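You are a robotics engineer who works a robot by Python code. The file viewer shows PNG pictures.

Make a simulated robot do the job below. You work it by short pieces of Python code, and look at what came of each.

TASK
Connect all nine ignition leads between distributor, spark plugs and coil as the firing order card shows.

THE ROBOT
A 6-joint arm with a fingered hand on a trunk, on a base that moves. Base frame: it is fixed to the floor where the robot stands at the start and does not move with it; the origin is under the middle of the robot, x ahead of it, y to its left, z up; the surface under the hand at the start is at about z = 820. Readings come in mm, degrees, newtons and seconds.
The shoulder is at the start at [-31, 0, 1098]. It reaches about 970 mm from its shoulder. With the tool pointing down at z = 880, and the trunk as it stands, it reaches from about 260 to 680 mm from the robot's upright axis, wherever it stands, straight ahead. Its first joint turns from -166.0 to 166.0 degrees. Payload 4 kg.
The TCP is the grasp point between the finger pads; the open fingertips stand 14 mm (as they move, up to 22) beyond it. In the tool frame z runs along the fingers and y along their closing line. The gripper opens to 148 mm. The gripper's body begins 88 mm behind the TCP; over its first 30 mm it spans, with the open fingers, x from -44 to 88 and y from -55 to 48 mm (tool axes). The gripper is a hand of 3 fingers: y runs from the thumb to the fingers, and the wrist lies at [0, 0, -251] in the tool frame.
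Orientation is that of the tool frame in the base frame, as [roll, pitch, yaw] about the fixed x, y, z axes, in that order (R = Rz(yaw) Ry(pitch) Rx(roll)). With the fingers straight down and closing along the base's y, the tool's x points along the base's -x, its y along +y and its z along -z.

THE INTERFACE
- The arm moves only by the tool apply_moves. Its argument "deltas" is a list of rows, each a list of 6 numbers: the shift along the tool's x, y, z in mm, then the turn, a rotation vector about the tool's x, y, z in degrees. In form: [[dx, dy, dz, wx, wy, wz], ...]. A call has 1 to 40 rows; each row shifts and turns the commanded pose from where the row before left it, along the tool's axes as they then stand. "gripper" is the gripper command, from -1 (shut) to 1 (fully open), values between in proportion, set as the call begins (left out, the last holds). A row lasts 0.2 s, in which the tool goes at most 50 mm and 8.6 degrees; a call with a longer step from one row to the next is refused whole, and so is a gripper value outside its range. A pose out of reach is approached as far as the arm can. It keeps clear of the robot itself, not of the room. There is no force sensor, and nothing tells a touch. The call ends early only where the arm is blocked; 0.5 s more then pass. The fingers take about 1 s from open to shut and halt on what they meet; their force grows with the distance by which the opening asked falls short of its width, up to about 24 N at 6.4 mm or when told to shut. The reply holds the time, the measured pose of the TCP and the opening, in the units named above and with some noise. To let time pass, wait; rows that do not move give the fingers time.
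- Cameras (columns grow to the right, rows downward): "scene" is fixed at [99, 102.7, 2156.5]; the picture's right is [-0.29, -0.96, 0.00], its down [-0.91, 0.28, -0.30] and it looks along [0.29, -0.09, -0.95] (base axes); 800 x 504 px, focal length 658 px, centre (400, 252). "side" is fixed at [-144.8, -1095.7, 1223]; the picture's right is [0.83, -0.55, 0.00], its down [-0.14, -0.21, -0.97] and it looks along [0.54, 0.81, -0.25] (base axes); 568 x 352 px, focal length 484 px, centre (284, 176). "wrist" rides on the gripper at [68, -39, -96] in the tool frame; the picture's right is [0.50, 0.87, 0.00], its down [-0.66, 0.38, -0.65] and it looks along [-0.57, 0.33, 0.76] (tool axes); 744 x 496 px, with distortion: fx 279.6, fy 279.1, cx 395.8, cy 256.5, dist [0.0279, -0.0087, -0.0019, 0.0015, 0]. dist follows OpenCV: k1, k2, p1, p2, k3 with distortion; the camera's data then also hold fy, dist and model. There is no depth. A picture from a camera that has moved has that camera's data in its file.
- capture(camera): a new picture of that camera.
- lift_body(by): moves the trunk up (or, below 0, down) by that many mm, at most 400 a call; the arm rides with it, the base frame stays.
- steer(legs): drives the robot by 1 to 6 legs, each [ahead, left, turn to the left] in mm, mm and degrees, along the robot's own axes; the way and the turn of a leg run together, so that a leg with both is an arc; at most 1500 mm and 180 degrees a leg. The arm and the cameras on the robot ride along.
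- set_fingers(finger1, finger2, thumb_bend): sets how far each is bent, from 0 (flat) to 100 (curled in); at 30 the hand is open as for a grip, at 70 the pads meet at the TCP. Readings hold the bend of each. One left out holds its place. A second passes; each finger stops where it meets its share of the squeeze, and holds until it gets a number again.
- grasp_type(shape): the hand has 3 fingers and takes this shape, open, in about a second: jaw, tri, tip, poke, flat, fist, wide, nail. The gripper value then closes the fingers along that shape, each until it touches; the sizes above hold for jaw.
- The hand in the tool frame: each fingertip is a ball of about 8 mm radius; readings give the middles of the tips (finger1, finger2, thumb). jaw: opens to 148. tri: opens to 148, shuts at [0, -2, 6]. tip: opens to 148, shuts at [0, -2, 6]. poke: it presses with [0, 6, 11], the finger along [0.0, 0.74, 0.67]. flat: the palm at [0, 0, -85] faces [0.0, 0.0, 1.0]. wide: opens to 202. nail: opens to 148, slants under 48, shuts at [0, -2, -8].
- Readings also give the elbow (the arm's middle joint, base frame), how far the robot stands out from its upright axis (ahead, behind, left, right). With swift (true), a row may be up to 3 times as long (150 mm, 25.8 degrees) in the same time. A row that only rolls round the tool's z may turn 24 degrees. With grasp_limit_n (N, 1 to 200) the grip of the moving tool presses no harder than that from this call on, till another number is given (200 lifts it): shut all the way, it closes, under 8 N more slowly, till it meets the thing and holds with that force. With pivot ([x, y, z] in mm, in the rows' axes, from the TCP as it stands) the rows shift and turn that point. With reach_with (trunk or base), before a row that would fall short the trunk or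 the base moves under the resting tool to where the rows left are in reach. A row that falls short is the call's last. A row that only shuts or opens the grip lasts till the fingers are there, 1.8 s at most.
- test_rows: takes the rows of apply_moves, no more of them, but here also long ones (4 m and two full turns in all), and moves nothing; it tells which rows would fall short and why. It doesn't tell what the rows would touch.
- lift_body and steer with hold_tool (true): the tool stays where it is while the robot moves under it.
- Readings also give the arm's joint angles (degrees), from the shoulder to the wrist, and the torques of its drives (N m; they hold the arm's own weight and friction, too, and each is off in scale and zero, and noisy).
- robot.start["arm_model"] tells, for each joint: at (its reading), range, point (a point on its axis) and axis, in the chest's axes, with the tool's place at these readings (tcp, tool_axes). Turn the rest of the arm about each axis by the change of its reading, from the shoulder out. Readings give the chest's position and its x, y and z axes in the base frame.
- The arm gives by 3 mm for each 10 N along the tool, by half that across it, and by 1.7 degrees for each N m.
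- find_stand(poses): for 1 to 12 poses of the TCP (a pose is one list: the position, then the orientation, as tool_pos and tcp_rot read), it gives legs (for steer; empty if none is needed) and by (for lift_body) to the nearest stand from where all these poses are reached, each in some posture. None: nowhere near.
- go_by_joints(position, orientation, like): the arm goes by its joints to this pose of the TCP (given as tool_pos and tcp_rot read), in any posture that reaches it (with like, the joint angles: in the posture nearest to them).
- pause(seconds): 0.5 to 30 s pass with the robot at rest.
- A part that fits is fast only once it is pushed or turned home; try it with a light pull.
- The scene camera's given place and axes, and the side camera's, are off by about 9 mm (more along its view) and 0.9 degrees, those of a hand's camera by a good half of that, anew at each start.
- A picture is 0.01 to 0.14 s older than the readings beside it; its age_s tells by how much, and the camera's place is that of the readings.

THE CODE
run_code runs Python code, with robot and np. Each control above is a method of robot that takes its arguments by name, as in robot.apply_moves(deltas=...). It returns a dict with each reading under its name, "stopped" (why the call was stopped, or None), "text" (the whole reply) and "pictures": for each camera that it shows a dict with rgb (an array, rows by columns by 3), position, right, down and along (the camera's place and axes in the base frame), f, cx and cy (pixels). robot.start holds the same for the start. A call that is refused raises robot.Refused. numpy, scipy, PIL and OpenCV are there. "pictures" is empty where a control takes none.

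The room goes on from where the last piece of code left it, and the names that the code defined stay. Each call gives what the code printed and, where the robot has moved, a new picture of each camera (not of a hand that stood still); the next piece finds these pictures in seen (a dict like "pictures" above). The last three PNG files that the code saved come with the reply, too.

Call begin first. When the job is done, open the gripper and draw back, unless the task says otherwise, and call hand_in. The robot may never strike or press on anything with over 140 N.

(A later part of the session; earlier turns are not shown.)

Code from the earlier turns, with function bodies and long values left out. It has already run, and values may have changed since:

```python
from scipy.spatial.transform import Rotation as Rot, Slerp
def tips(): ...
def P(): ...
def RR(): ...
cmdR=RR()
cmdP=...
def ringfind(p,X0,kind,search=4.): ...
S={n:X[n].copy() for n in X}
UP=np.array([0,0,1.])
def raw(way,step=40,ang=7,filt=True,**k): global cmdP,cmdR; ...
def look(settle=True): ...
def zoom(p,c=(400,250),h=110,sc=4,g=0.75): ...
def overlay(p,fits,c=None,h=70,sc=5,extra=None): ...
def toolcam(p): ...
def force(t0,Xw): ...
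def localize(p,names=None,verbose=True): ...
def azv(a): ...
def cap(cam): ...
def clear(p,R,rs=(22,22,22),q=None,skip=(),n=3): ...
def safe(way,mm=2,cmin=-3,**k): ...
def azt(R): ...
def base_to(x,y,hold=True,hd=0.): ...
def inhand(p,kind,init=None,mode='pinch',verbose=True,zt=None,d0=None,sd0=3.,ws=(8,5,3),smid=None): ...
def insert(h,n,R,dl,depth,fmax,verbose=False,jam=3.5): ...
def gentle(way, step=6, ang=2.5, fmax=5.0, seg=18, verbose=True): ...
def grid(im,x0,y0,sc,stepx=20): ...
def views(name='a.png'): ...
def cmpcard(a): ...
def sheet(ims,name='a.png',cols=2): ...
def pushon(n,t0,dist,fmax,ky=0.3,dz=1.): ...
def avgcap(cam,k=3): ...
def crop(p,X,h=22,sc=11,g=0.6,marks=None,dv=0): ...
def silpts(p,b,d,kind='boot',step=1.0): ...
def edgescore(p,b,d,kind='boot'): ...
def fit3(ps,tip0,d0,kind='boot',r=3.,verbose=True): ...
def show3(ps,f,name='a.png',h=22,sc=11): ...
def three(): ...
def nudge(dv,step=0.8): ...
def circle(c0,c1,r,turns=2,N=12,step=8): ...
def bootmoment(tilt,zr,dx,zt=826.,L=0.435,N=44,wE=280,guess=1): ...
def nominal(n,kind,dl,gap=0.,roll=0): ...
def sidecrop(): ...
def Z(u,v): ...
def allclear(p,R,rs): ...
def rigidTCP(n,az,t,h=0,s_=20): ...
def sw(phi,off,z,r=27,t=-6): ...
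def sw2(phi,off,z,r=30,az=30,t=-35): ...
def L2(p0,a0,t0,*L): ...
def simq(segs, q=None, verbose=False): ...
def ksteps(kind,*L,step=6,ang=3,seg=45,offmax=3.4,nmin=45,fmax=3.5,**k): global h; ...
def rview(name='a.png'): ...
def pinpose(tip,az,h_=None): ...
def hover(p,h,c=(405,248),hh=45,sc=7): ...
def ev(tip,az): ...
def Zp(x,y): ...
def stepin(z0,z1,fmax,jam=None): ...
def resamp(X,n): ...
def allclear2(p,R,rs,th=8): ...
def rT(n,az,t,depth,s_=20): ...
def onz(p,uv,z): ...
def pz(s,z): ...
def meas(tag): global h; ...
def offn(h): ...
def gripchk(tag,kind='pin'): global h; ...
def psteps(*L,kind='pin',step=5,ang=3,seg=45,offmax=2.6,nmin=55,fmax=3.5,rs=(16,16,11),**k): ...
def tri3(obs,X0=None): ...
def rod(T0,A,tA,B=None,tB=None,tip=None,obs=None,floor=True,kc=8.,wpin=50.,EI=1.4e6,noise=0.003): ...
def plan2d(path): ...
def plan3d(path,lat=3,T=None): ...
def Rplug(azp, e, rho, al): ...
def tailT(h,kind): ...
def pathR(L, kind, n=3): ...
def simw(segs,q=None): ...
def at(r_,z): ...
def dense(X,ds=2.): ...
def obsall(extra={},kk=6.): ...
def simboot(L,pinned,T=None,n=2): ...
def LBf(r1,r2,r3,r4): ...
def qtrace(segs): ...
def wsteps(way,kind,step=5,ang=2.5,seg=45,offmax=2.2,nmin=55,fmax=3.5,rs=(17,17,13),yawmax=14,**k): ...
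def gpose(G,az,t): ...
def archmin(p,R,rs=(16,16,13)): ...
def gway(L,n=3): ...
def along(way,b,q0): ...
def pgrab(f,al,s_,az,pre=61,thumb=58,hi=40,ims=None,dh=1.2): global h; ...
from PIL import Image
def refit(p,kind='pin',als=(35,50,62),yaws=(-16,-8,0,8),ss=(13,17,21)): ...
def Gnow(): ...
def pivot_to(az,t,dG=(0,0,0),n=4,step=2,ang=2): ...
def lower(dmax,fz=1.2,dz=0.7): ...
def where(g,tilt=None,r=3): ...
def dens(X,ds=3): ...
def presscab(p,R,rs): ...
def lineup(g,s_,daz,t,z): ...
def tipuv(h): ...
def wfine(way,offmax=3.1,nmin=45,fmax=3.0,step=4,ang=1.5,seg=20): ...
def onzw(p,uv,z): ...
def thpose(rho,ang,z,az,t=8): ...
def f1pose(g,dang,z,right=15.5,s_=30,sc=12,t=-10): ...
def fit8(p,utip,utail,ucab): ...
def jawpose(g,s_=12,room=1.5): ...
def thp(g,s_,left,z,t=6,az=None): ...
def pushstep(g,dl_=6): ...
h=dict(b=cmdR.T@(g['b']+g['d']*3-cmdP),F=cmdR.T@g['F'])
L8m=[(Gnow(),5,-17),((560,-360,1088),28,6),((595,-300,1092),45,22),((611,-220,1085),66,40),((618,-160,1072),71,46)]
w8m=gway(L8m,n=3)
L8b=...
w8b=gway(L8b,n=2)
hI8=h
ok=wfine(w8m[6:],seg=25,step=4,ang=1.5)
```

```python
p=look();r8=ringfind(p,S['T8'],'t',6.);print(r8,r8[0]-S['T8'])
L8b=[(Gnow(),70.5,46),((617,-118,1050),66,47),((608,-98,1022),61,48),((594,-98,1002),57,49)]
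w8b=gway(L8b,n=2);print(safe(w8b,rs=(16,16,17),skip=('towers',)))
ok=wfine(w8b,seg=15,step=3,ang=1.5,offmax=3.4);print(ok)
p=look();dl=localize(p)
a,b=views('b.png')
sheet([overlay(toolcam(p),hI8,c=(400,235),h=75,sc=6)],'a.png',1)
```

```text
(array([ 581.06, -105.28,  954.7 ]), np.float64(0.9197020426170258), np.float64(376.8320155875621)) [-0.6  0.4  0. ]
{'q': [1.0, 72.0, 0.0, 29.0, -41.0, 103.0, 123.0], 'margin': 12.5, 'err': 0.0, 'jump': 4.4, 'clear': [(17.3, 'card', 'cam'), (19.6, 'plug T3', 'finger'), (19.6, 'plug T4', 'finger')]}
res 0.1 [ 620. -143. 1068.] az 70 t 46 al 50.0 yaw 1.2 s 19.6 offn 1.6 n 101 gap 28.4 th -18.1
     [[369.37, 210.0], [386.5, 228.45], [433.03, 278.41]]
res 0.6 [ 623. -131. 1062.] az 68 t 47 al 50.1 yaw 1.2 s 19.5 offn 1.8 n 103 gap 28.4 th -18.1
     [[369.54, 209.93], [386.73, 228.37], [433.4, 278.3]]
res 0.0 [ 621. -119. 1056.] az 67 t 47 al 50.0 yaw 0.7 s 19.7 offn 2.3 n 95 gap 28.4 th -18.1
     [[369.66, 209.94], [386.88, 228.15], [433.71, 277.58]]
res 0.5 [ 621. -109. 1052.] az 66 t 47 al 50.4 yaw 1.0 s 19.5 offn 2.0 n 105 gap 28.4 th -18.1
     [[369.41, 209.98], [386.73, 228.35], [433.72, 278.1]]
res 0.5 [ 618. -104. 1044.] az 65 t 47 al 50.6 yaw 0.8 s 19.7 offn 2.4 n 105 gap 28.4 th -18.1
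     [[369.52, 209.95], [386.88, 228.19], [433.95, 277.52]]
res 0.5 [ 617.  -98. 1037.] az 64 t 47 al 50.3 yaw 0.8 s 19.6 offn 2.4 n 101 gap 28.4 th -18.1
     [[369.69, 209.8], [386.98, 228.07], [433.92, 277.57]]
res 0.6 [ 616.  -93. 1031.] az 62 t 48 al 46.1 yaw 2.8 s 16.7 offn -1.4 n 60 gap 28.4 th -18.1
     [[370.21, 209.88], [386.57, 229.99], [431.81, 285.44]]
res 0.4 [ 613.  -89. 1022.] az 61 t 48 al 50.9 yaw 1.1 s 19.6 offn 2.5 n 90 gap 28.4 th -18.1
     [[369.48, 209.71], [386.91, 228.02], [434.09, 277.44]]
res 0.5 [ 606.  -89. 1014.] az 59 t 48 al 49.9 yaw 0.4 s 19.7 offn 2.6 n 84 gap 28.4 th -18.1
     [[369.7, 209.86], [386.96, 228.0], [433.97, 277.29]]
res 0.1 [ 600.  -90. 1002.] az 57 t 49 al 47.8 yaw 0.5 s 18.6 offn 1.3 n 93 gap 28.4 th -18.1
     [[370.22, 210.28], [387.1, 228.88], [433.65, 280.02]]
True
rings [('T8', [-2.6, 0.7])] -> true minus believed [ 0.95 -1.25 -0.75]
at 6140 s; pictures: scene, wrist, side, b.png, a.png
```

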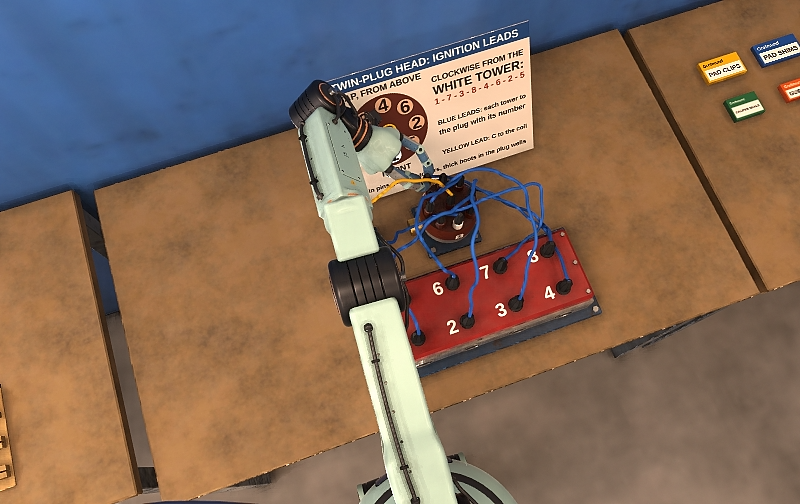

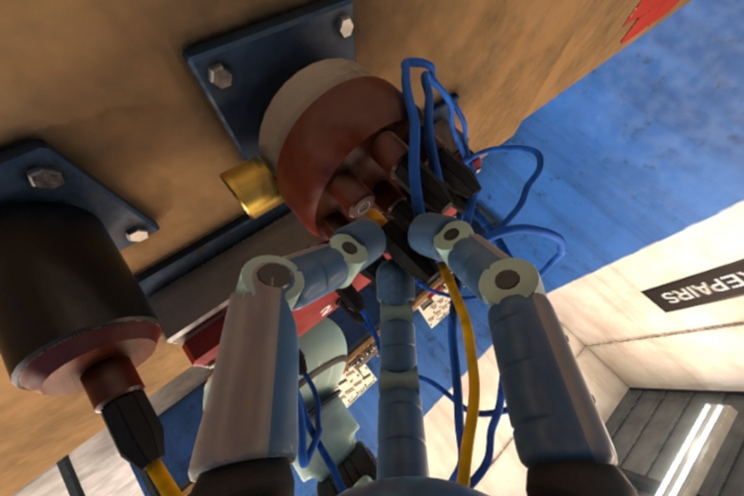

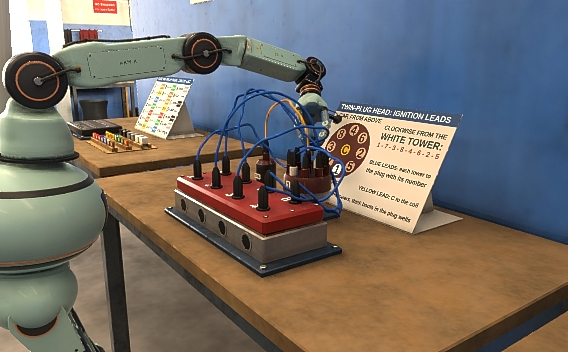

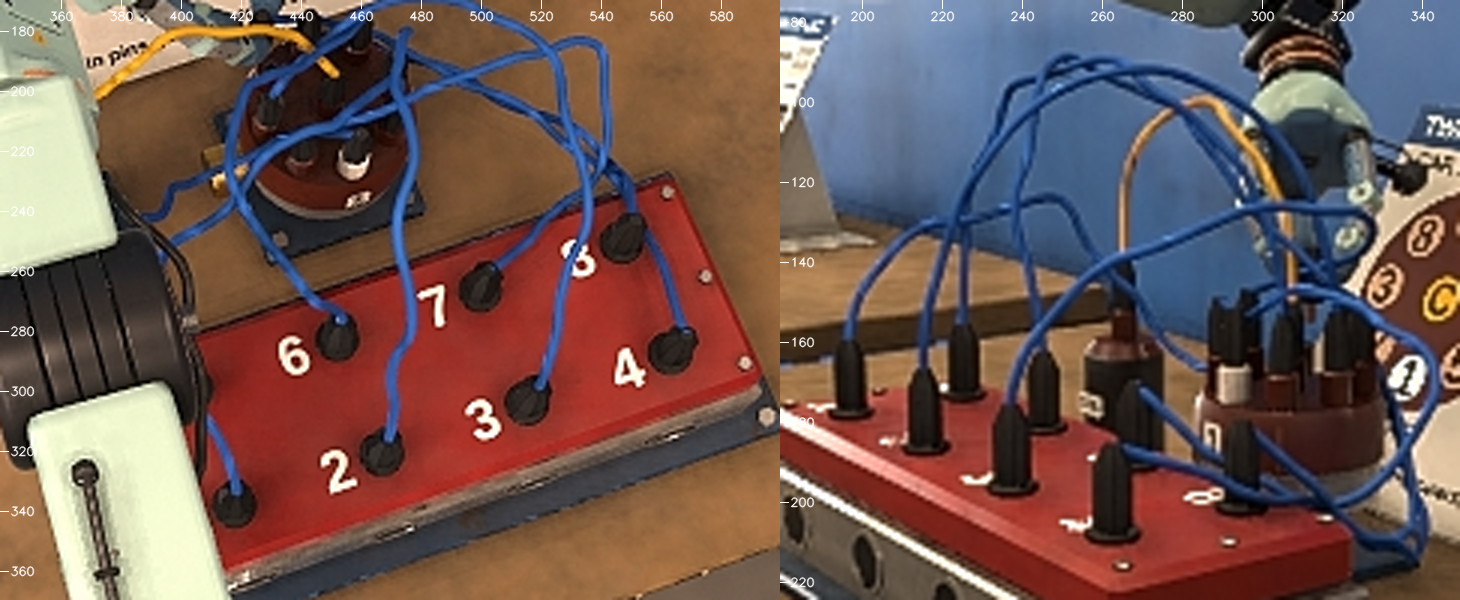

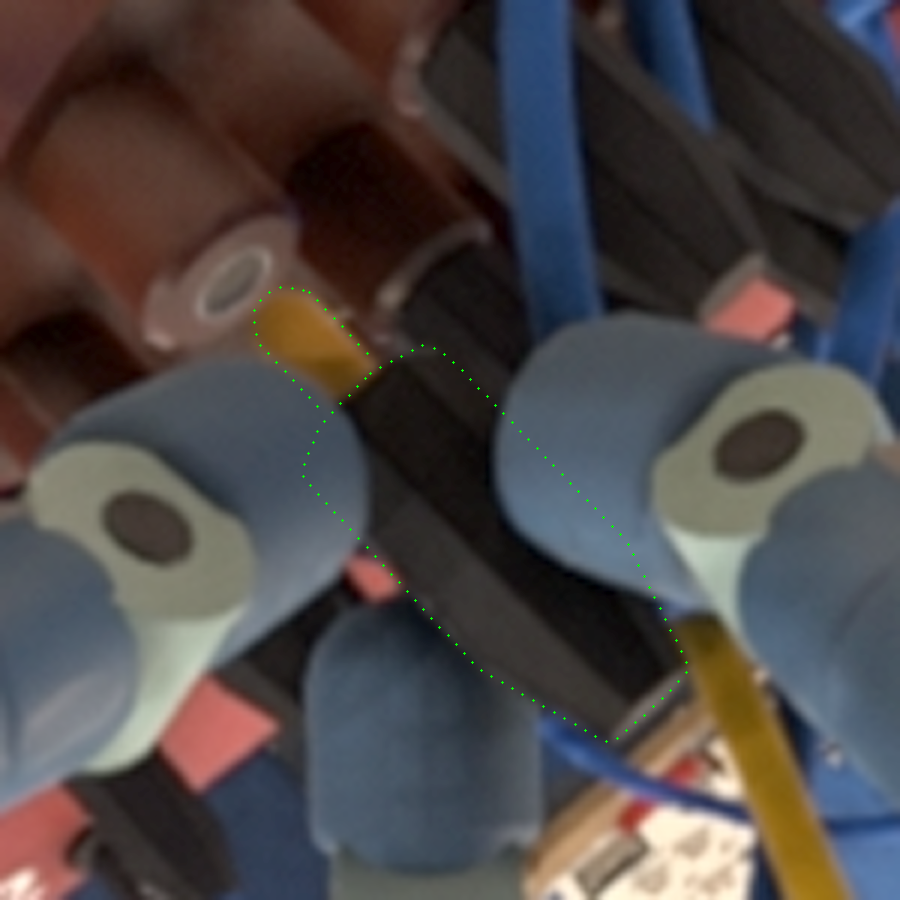

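```python
h=hI8
pH,RH=pinpose(S['T8']-dl+[0,0,5],56.5);print(pH,azt(RH),cmdP,archmin(pH,RH,(16,16,17)),clear(pH,RH,(16,16,17),None,('towers',),3))
print(safe([(pH,RH),(pH-[0,0,28],RH)],rs=(16,16,17),skip=('towers',)))
print(gentle([((cmdP+pH)/2+[0,0,1.5],RH),(pH,RH)],step=2,ang=1,seg=6,fmax=3))
p=look();dl=localize(p);q=toolcam(p)
tipw=p['tp']+p['tR']@h['tip'];print('tip-socket',tipw-(S['T8']-dl))
ring=np.array([S['T8']-dl+3.6*azv(a) for a in range(0,360,30)]+[S['T8']-dl])
sheet([overlay(q,h,c=(395,230),h=50,sc=8),crop(p,S['T8']-dl,marks=ring,h=25,sc=16)],'a.png',2)
print(cmpcard(cap('scene')))
```

```text
[589.58 -93.3  997.67] (np.float64(56.50000000000001), np.float64(50.03036273227184)) [ 599.59  -89.99 1002.43] (11, '3', 'f2') [(8.1, 'plug T3', 'finger'), (13.7, 'plug T4', 'finger'), (20.9, 'card', 'cam')]
{'q': [1.0, 74.0, 0.0, 31.0, -41.0, 100.0, 125.0], 'margin': 13.2, 'err': 0.0, 'jump': 2.6, 'clear': [(3.9, 'plug T3', 'finger'), (6.9, 'card', 'cam'), (10.0, 'cap', 'finger')]}
felt [0.4, 0.3, 1.0]
True
rings [('T8', [-0.7, 0.9])] -> true minus believed [ 0.44 -0.9  -0.1 ]
tip-socket [-0.3  -0.07  6.29]
[[-0.01, 0.04], [-0.01, 0.0]]
at 6142 s; pictures: scene, wrist, side, a.png
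```

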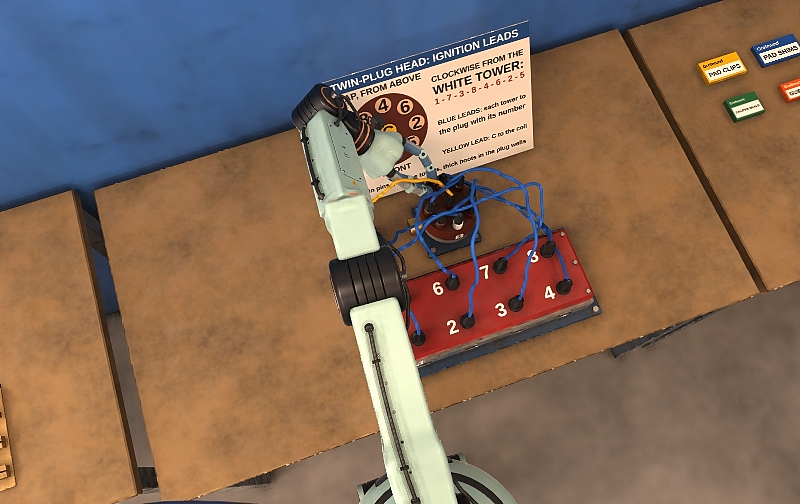

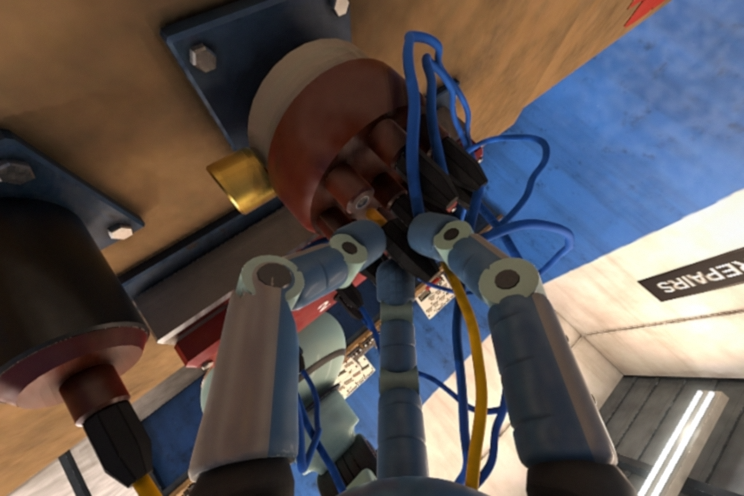

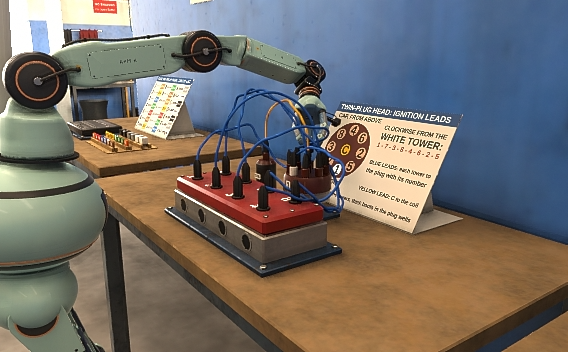

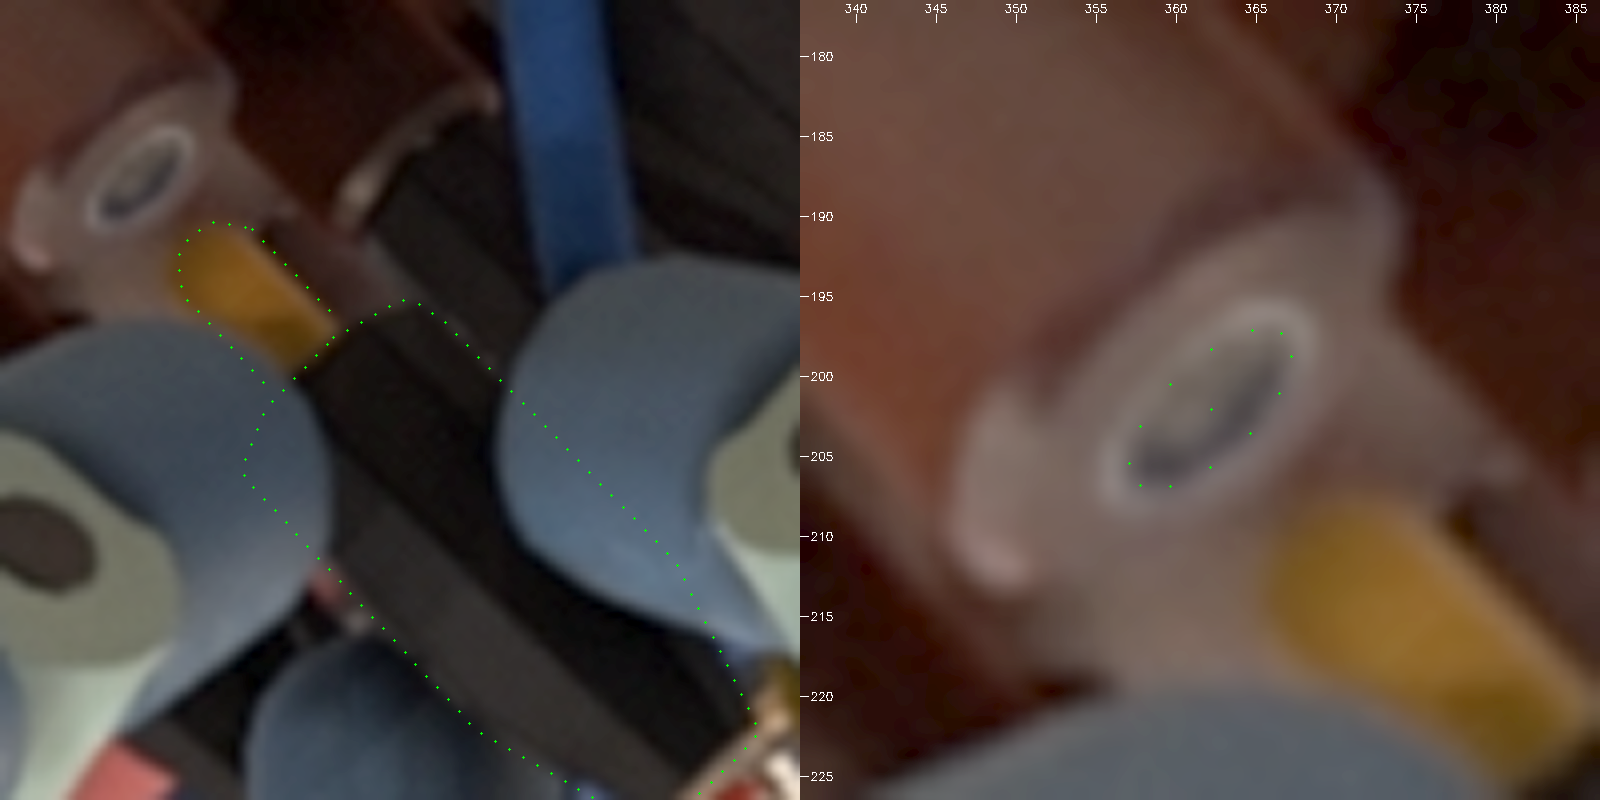

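```python
res,t0i,tg=insert(h,'T8',RH,dl,7,6,jam=2.5)
p=look(False);q=toolcam(p)
sheet([overlay(q,h,c=(395,230),h=50,sc=8),crop(p,S['T8']-dl,marks=ring,h=25,sc=16)],'a.png',2)
```

```text
done -2:-0.3 -0:-0.7 0:-0.6 2:-0.4 2:-0.2 4:2.2 4:2.9 6:3.7 6:3.9 F [-0.47 -1.36  3.86] [[13.6, 7.2, 9.0], [-13.7, 7.5, 9.8], [-0.6, -18.1, 6.1]]
at 6149 s; pictures: scene, wrist, side, a.png
```

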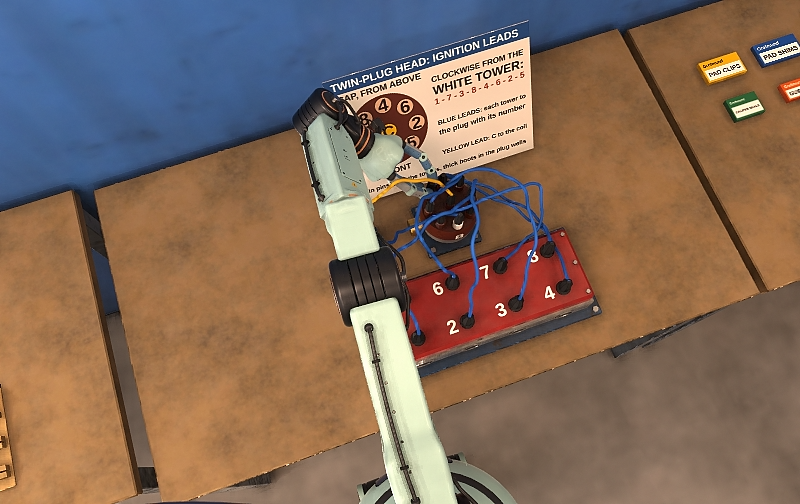

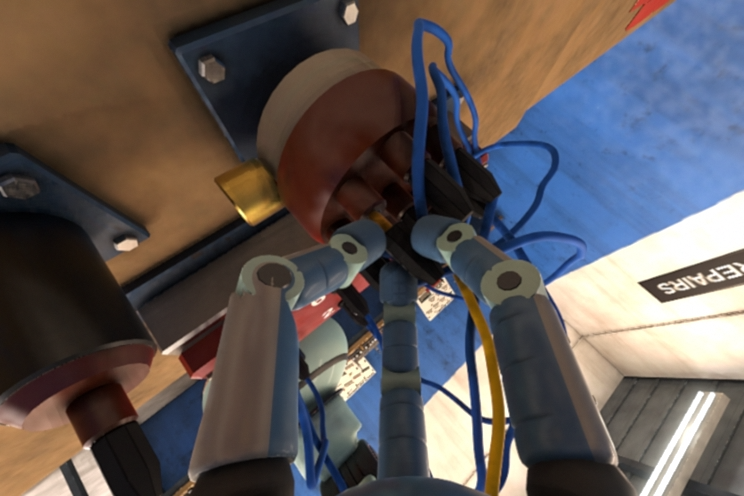

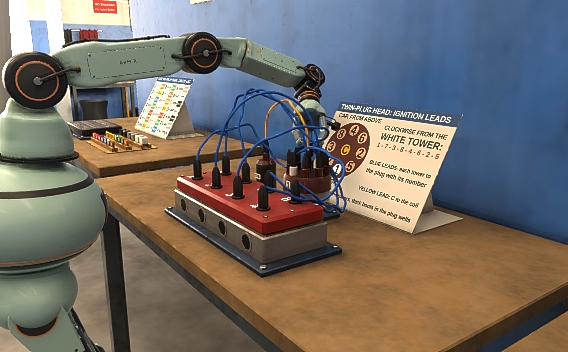

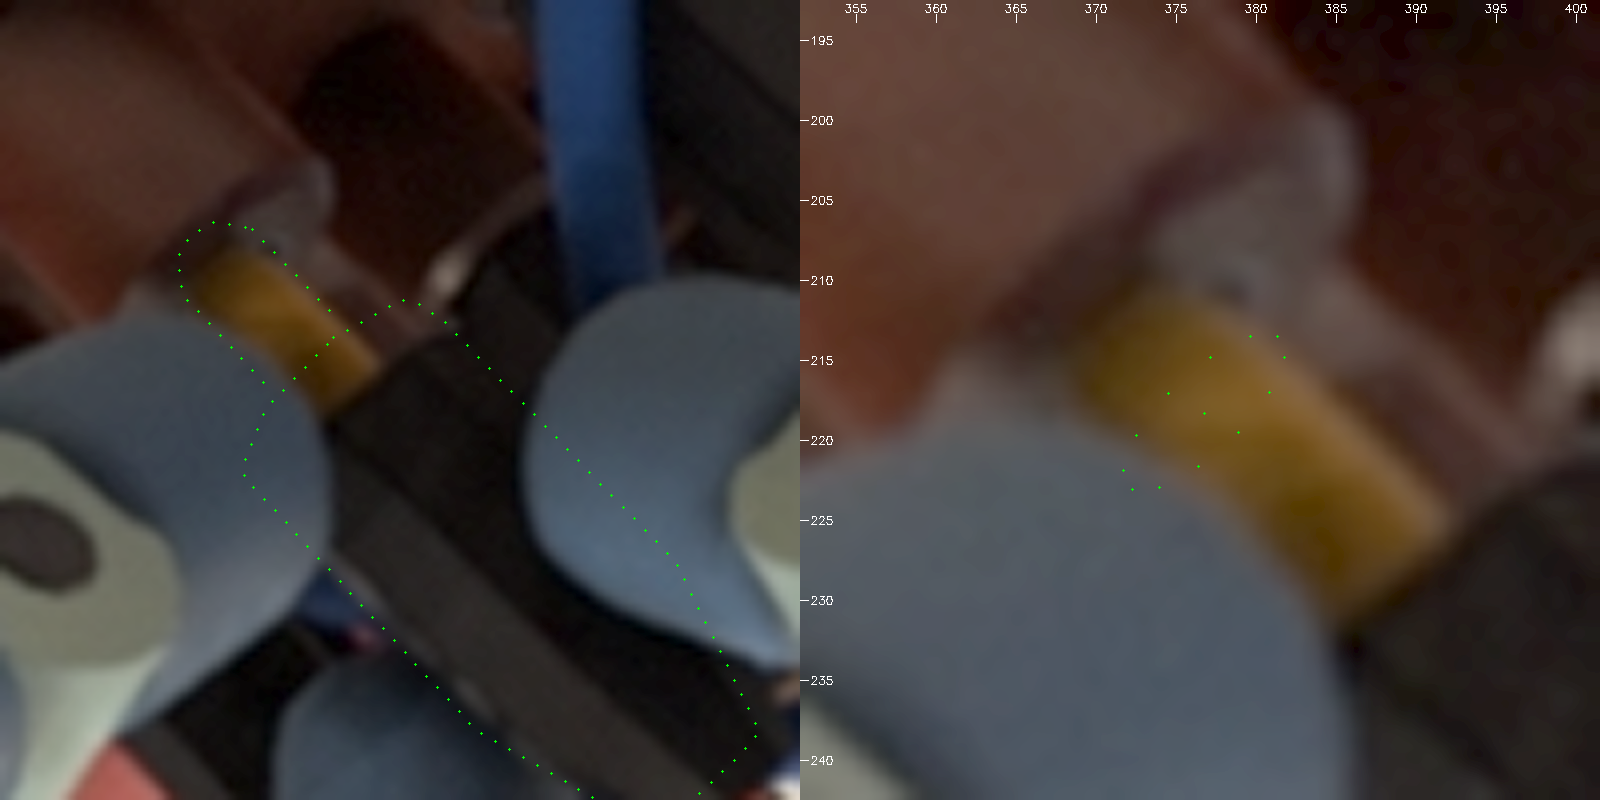

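```python
raw([(cmdP+[0,0,3.0],None)],1.5,1,filt=False);print(force(t0i,tg))
raw([(cmdP+[-0.3,-1.2,0],None)],1,1,filt=False);print(force(t0i,tg))
pushon('T8',t0i,6,6)
p=look(False);q=toolcam(p)
sheet([overlay(q,h,c=(395,230),h=50,sc=8),crop(p,S['T8']-dl,h=25,sc=16)],'a.png',2)
```

```text
[ 0.15 -1.15  0.94]
[-0.12 -0.56  0.43]
1:0.2 2:2.1 3:3.2 4:3.7 5:4.3 6:3.3 [-1.13 -0.04  3.26] lat [-1.39 -1.67  0.  ] [[13.5, 5.6, 8.5], [-13.8, 7.3, 10.0], [-0.6, -18.1, 6.1]]
at 6153 s; pictures: scene, wrist, side, a.png
```

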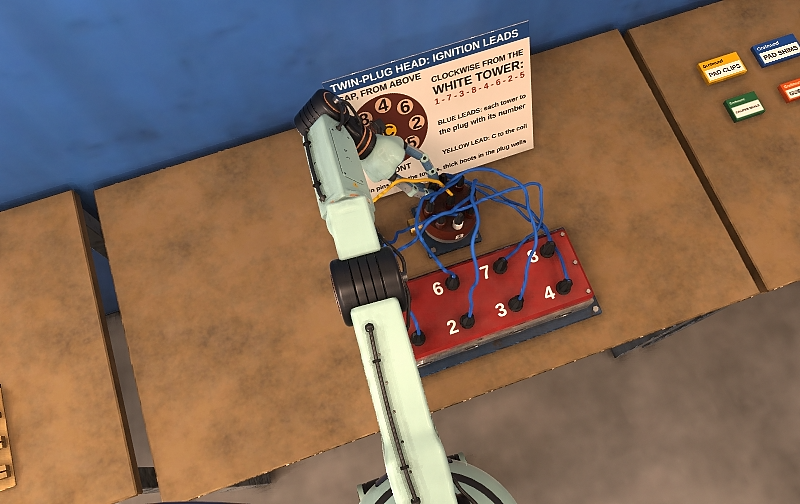

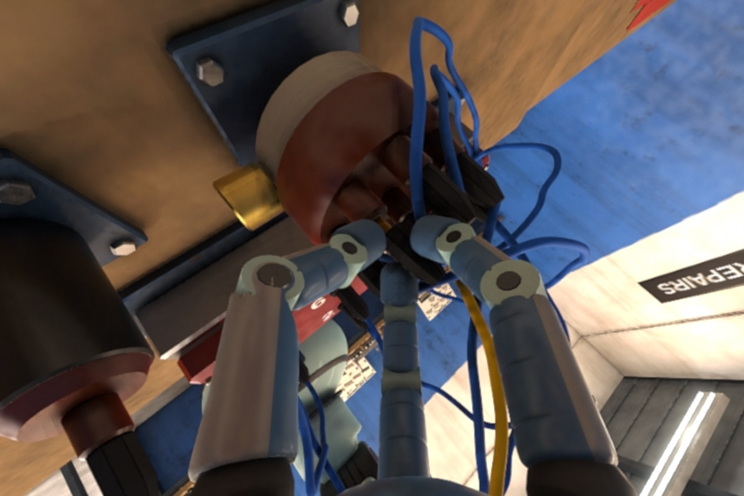

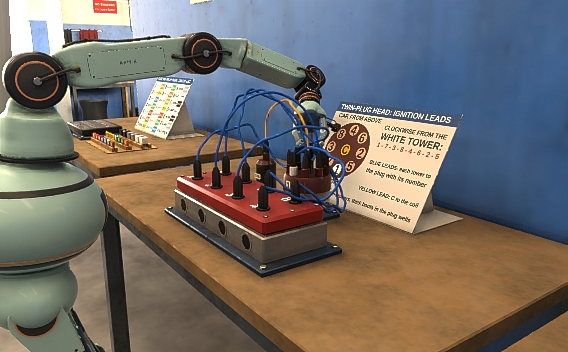

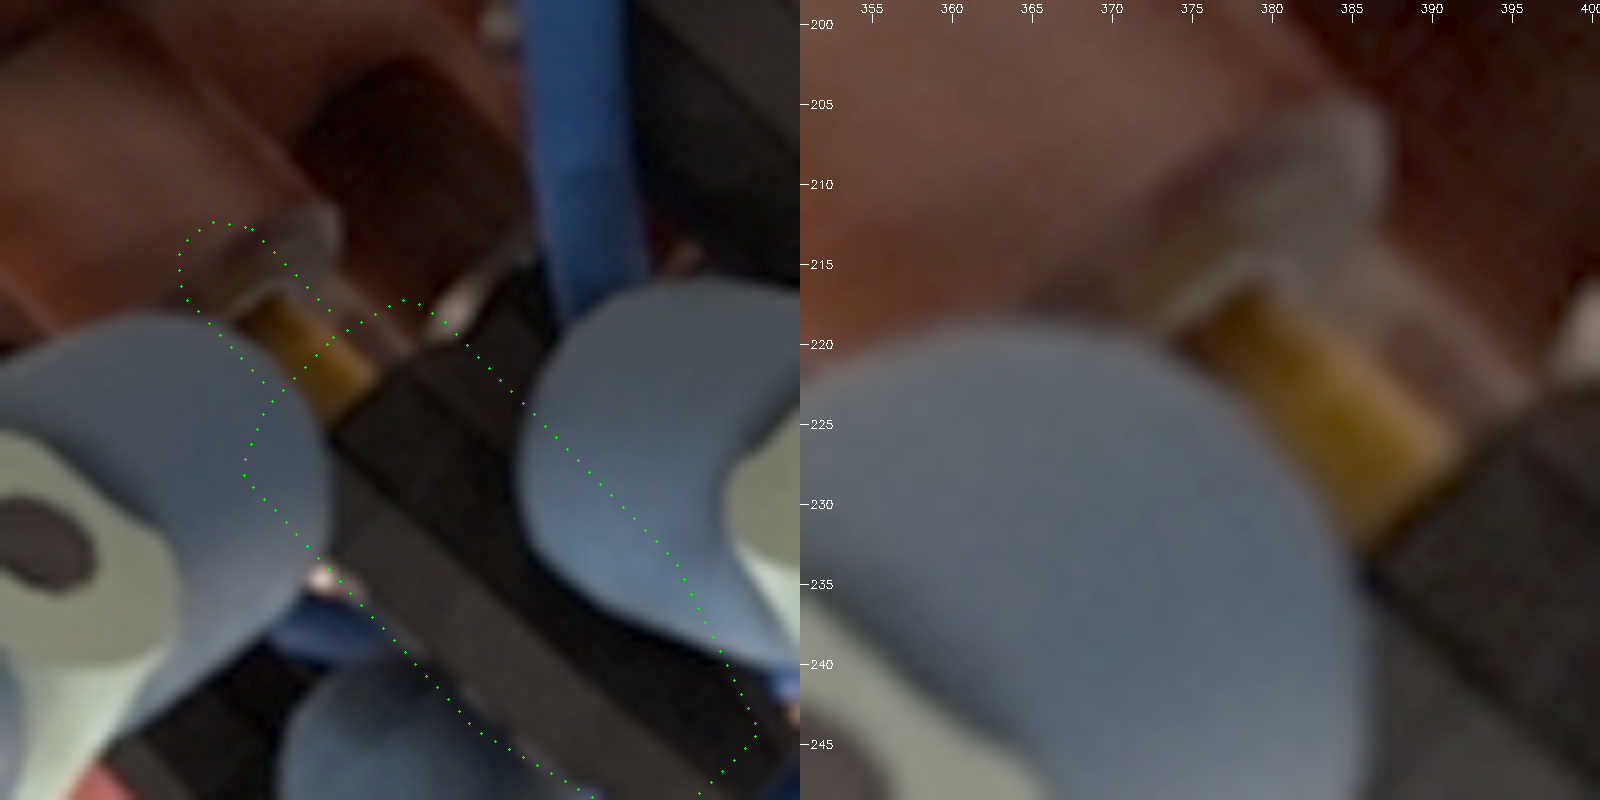

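```python
pushon('T8',t0i,11,10)
p=look(False)
sheet([zoom(p,(400,240),55,8)],'a.png',1);print(clear(cmdP,cmdR,(16,16,17),None,('towers',),3))
```

```text
1:4.3 2:5.5 3:5.9 4:7.0 5:6.5 6:7.6 7:7.5 8:8.3 9:10.1 [-0.08 -0.94 10.05] lat [-1.27 -0.42  0.  ] [[13.2, 9.1, 9.0], [-13.8, 9.4, 9.9], [-0.6, -18.1, 6.1]]
[(1.4, 'plug T3', 'finger'), (6.7, 'plug T4', 'finger'), (10.8, 'card', 'cam')]
at 6156 s; pictures: scene, wrist, side, a.png
```

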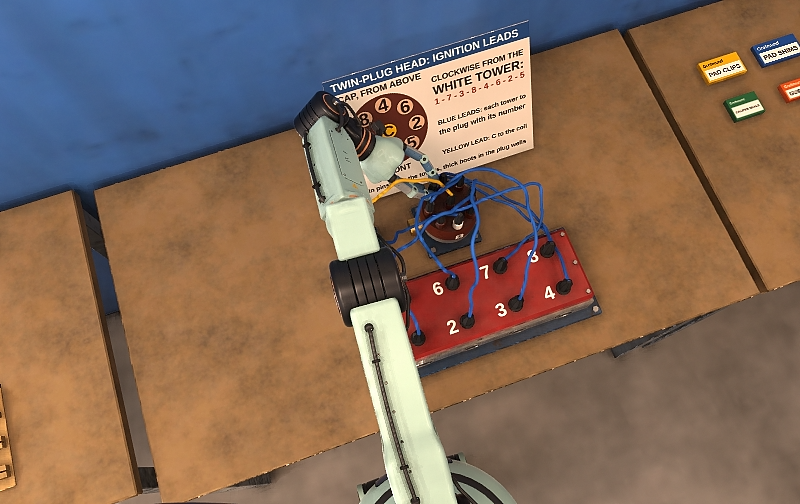

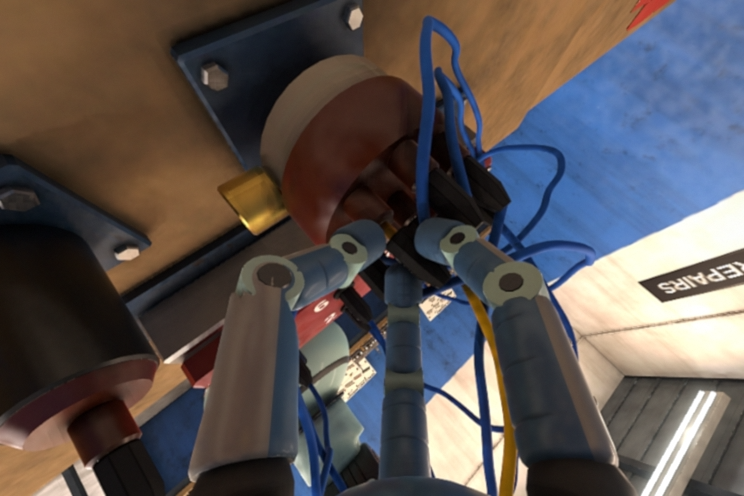

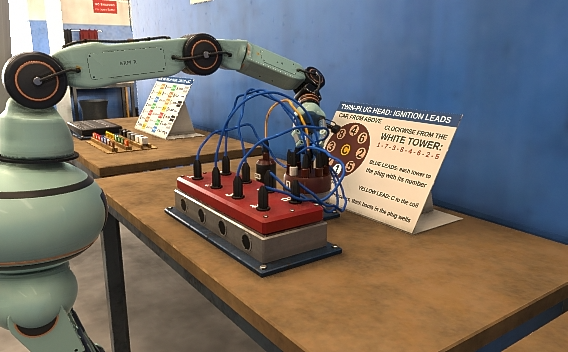

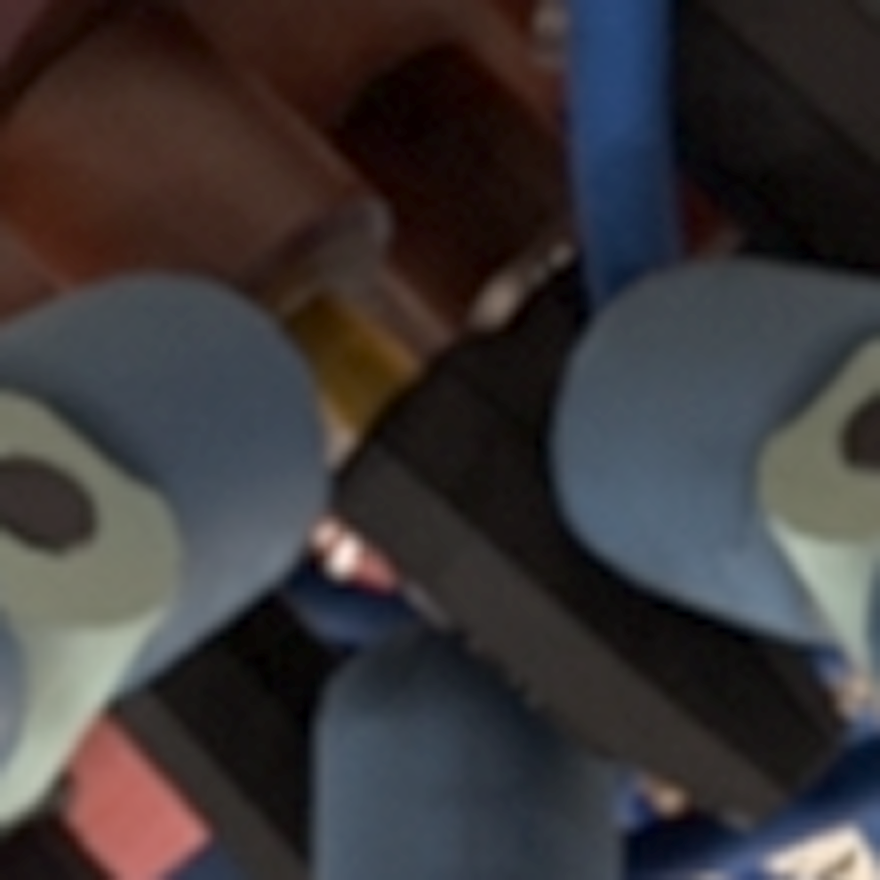

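```python
p=look(False)
hh=inhand(p,'pin',init=dict(b=hI8['b']+[0,4.5,0],F=hI8['F']),mode='two')
print('P-cmd',P()-cmdP,'rot',np.degrees(Rot.from_matrix(RR()@cmdR.T).as_rotvec()))
Rm=p['tR'];print('pin dir',Rm@hh['d'],'base',P()+Rm@hh['b']-(S['T8']-dl),'tips',P()+tips()@Rm.T-(S['T8']-dl))
q=toolcam(p)
vert=np.array([hh['b']+Rm.T@UP*k for k in range(-30,45,3)])
im=overlay(q,hh,c=(400,235),h=70,sc=7,extra=vert);im=(255*(im/255.)**0.7).astype(np.uint8)
sheet([im],'a.png',1)
Image.fromarray(grid(zoom(p,(430,150),140,4,0.6),290,10,4)).save('b.png')
```

```text
in hand: tip [  0.33 -15.21  28.57] al 55.7 yaw 1.1 s 16.7 off [-0.1 -1.1 -1.7] n 96 163 rms 0.20 tipd [13.7, 13.6, 20.2] | W [ 580.62 -107.35  943.65] [ 0.06  0.07 -1.  ]
P-cmd [0.14 1.82 5.89] rot [-0.78  0.04 -0.09]
pin dir [ 0.06  0.07 -1.  ] base [-1.28 -1.73  8.98] tips [[ 10.35  -8.24  25.82]
 [-12.64   5.95  25.73]
 [  9.47  15.72   6.74]]
at 6156 s; pictures: a.png, b.png
```

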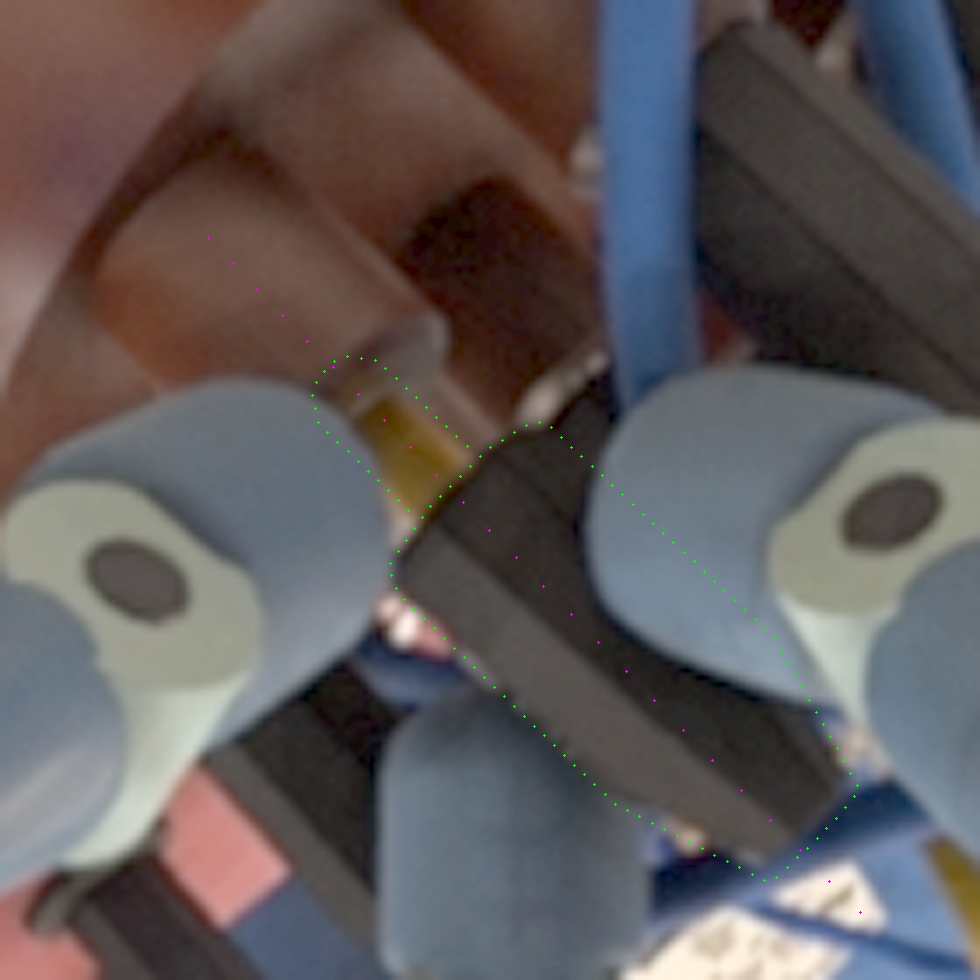

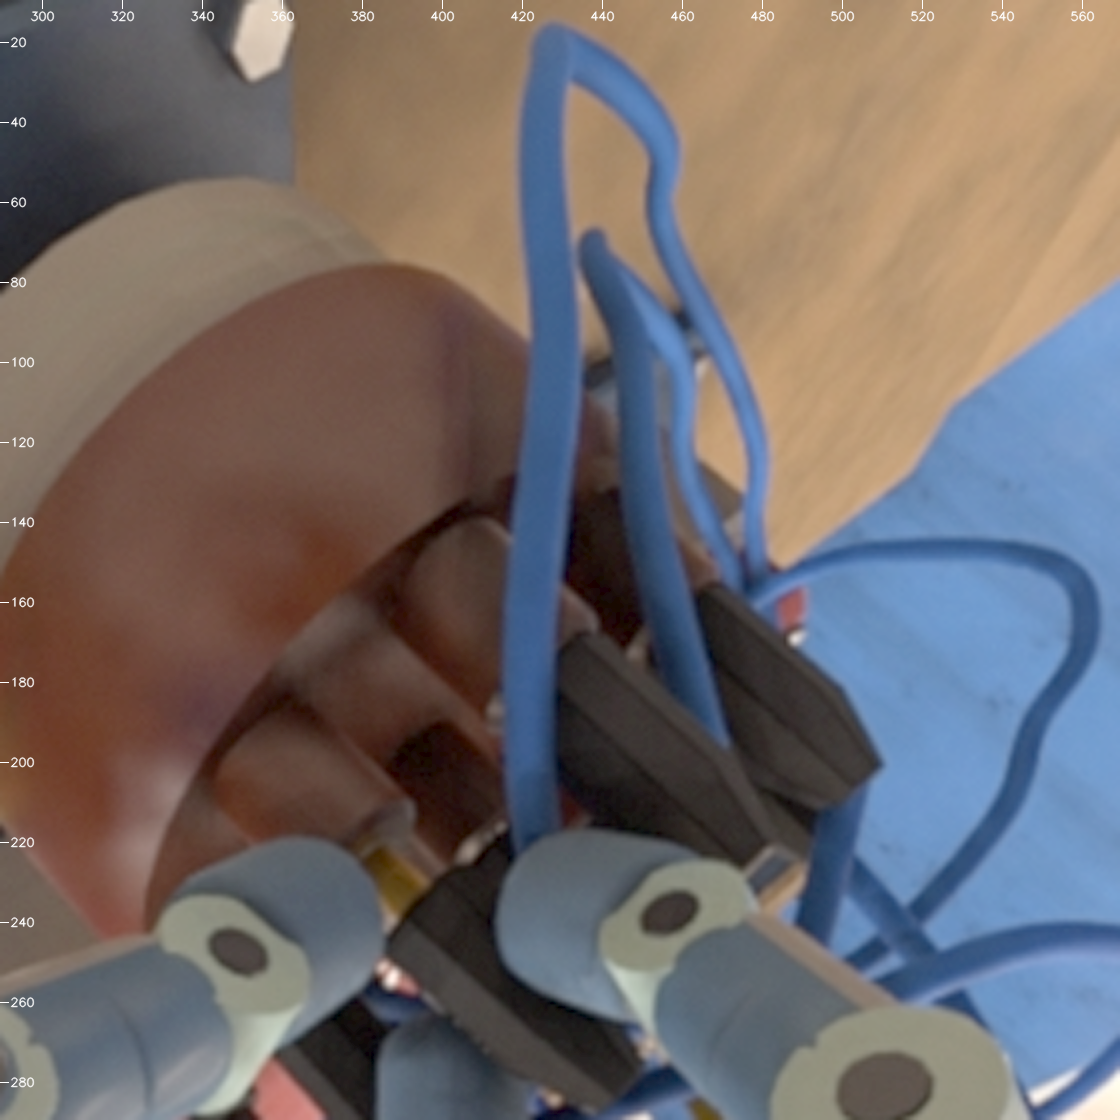

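```python
def tiltchk(tag):
    global hh
    p=look(False);hh=inhand(p,'pin',init=hh,mode='two',verbose=False);dW=p['tR']@hh['d'];F=force(t0i,S['T8']+[0,0,25])
    print(tag,'F',F.round(1),'dir',dW.round(3),'al %.1f s %.1f n %d'%(hh['al'],hh['s'],hh['n']),'base',(P()+p['tR']@hh['b']-(S['T8']-dl)).round(1),tips()[:2,1]);return p,dW,F
for i in range(4):
    raw([(cmdP+[0.45,0.55,1.5],None)],2,1,filt=False);p,dW,F=tiltchk('up%d'%i)
sheet([overlay(hh['q'],hh,c=(400,235),h=70,sc=6,extra=np.array([hh['b']+p['tR'].T@UP*k for k in range(-30,45,3)]))],'a.png',1)
```

```text
up0 F [-0.6 -0.   6.8] dir [-0.02 -0.01 -1.  ] al 49.4 s 17.4 n 87 base [-2.  -0.8  7.7] [9.1 8.9]
up1 F [-0.6 -0.1  5.2] dir [-0.09 -0.05 -0.99] al 45.5 s 17.5 n 89 base [-3.6 -1.6  7.7] [7.4 8.9]
up2 F [-1.  -0.   3.3] dir [-0.02 -0.01 -1.  ] al 49.5 s 17.8 n 66 base [-2.  -2.3  7.8] [7.2 8.2]
up3 F [-0.7 -1.7  1.3] dir [-0.04 -0.01 -1.  ] al 48.4 s 17.3 n 74 base [0.4 0.5 7.5] [5.8 7.2]
at 6158 s; pictures: scene, wrist, side, a.png
```

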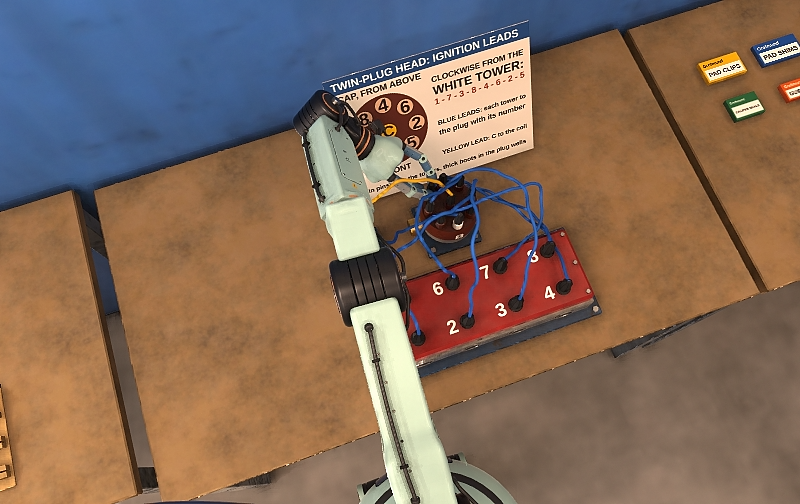

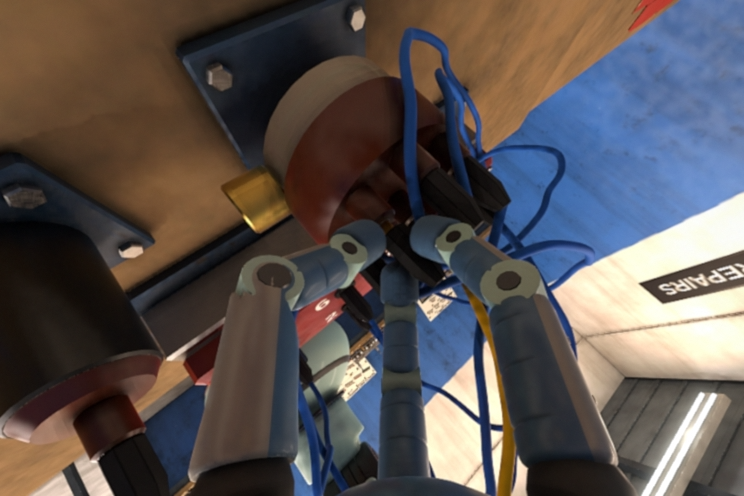

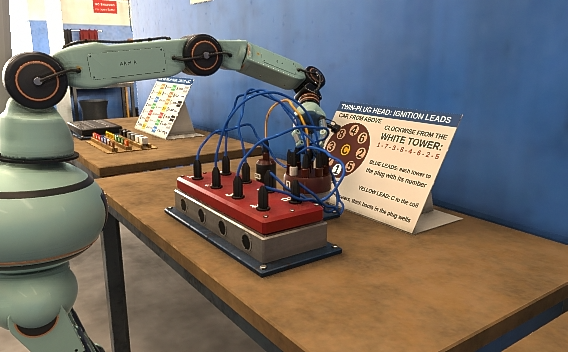

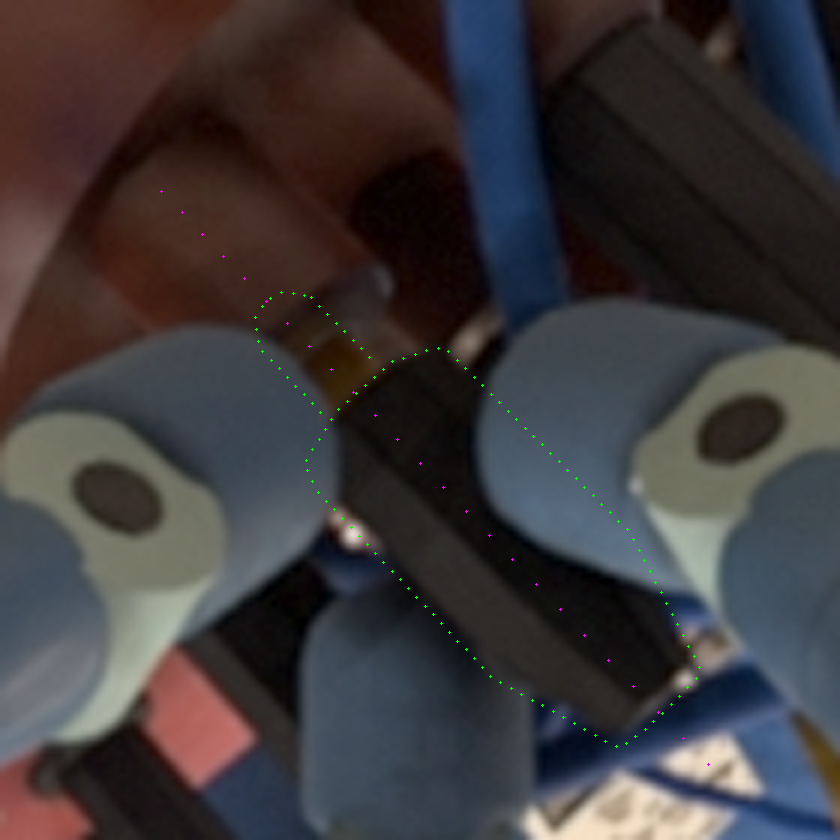

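```python
for i in range(8):
    lat=np.zeros(3);lat[:2]=np.clip(dW[:2]*14,-0.6,0.6) if hh['n']>60 else 0
    raw([(cmdP+lat*(np.linalg.norm(dW[:2])>0.035)+azv(56)*0.15+[0,0,-1.4],None)],2,1,filt=False);p,dW,F=tiltchk('dn%d'%i)
    if F[2]>9.5: break
sheet([overlay(hh['q'],hh,c=(400,235),h=70,sc=6,extra=np.array([hh['b']+p['tR'].T@UP*k for k in range(-30,45,3)]))],'a.png',1);print(clear(cmdP,cmdR,(16,16,17),None,('towers',),3))
```

```text
dn0 F [-0.9 -1.2  3.4] dir [-0.01 -0.01 -1.  ] al 49.5 s 17.1 n 75 base [-1.1 -1.6  7. ] [5.8 7.2]
dn1 F [-0.8 -2.   3.4] dir [ 0.01  0.01 -1.  ] al 51.1 s 16.8 n 80 base [-0.6 -1.2  7.1] [5.8 7.2]
dn2 F [-0.9 -0.9  4.9] dir [ 0.02  0.   -1.  ] al 51.1 s 17.1 n 72 base [-0.9 -1.2  5.6] [7.7 7.2]
dn3 F [-1.1 -1.6  5.8] dir [-0.08 -0.04 -1.  ] al 45.9 s 17.0 n 83 base [-2.5 -2.1  6.3] [7.7 7.2]
dn4 F [-0.6 -0.9  7.8] dir [-0.04 -0.01 -1.  ] al 48.6 s 16.9 n 80 base [-1.6 -0.2  5.3] [7.9 8.8]
dn5 F [ 1.  -0.9  8.9] dir [ 0.07  0.03 -1.  ] al 54.1 s 16.6 n 87 base [-0.8 -0.9  5. ] [7.9 8.8]
dn6 F [ 0.6 -0.7 10.4] dir [-0.08 -0.06 -0.99] al 45.5 s 16.9 n 74 base [-3.1 -1.   5.1] [ 8.9 10.9]
[(2.6, 'plug T3', 'finger'), (7.8, 'card', 'cam'), (9.4, 'plug T4', 'finger')]
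at 6162 s; pictures: scene, wrist, side, a.png
```

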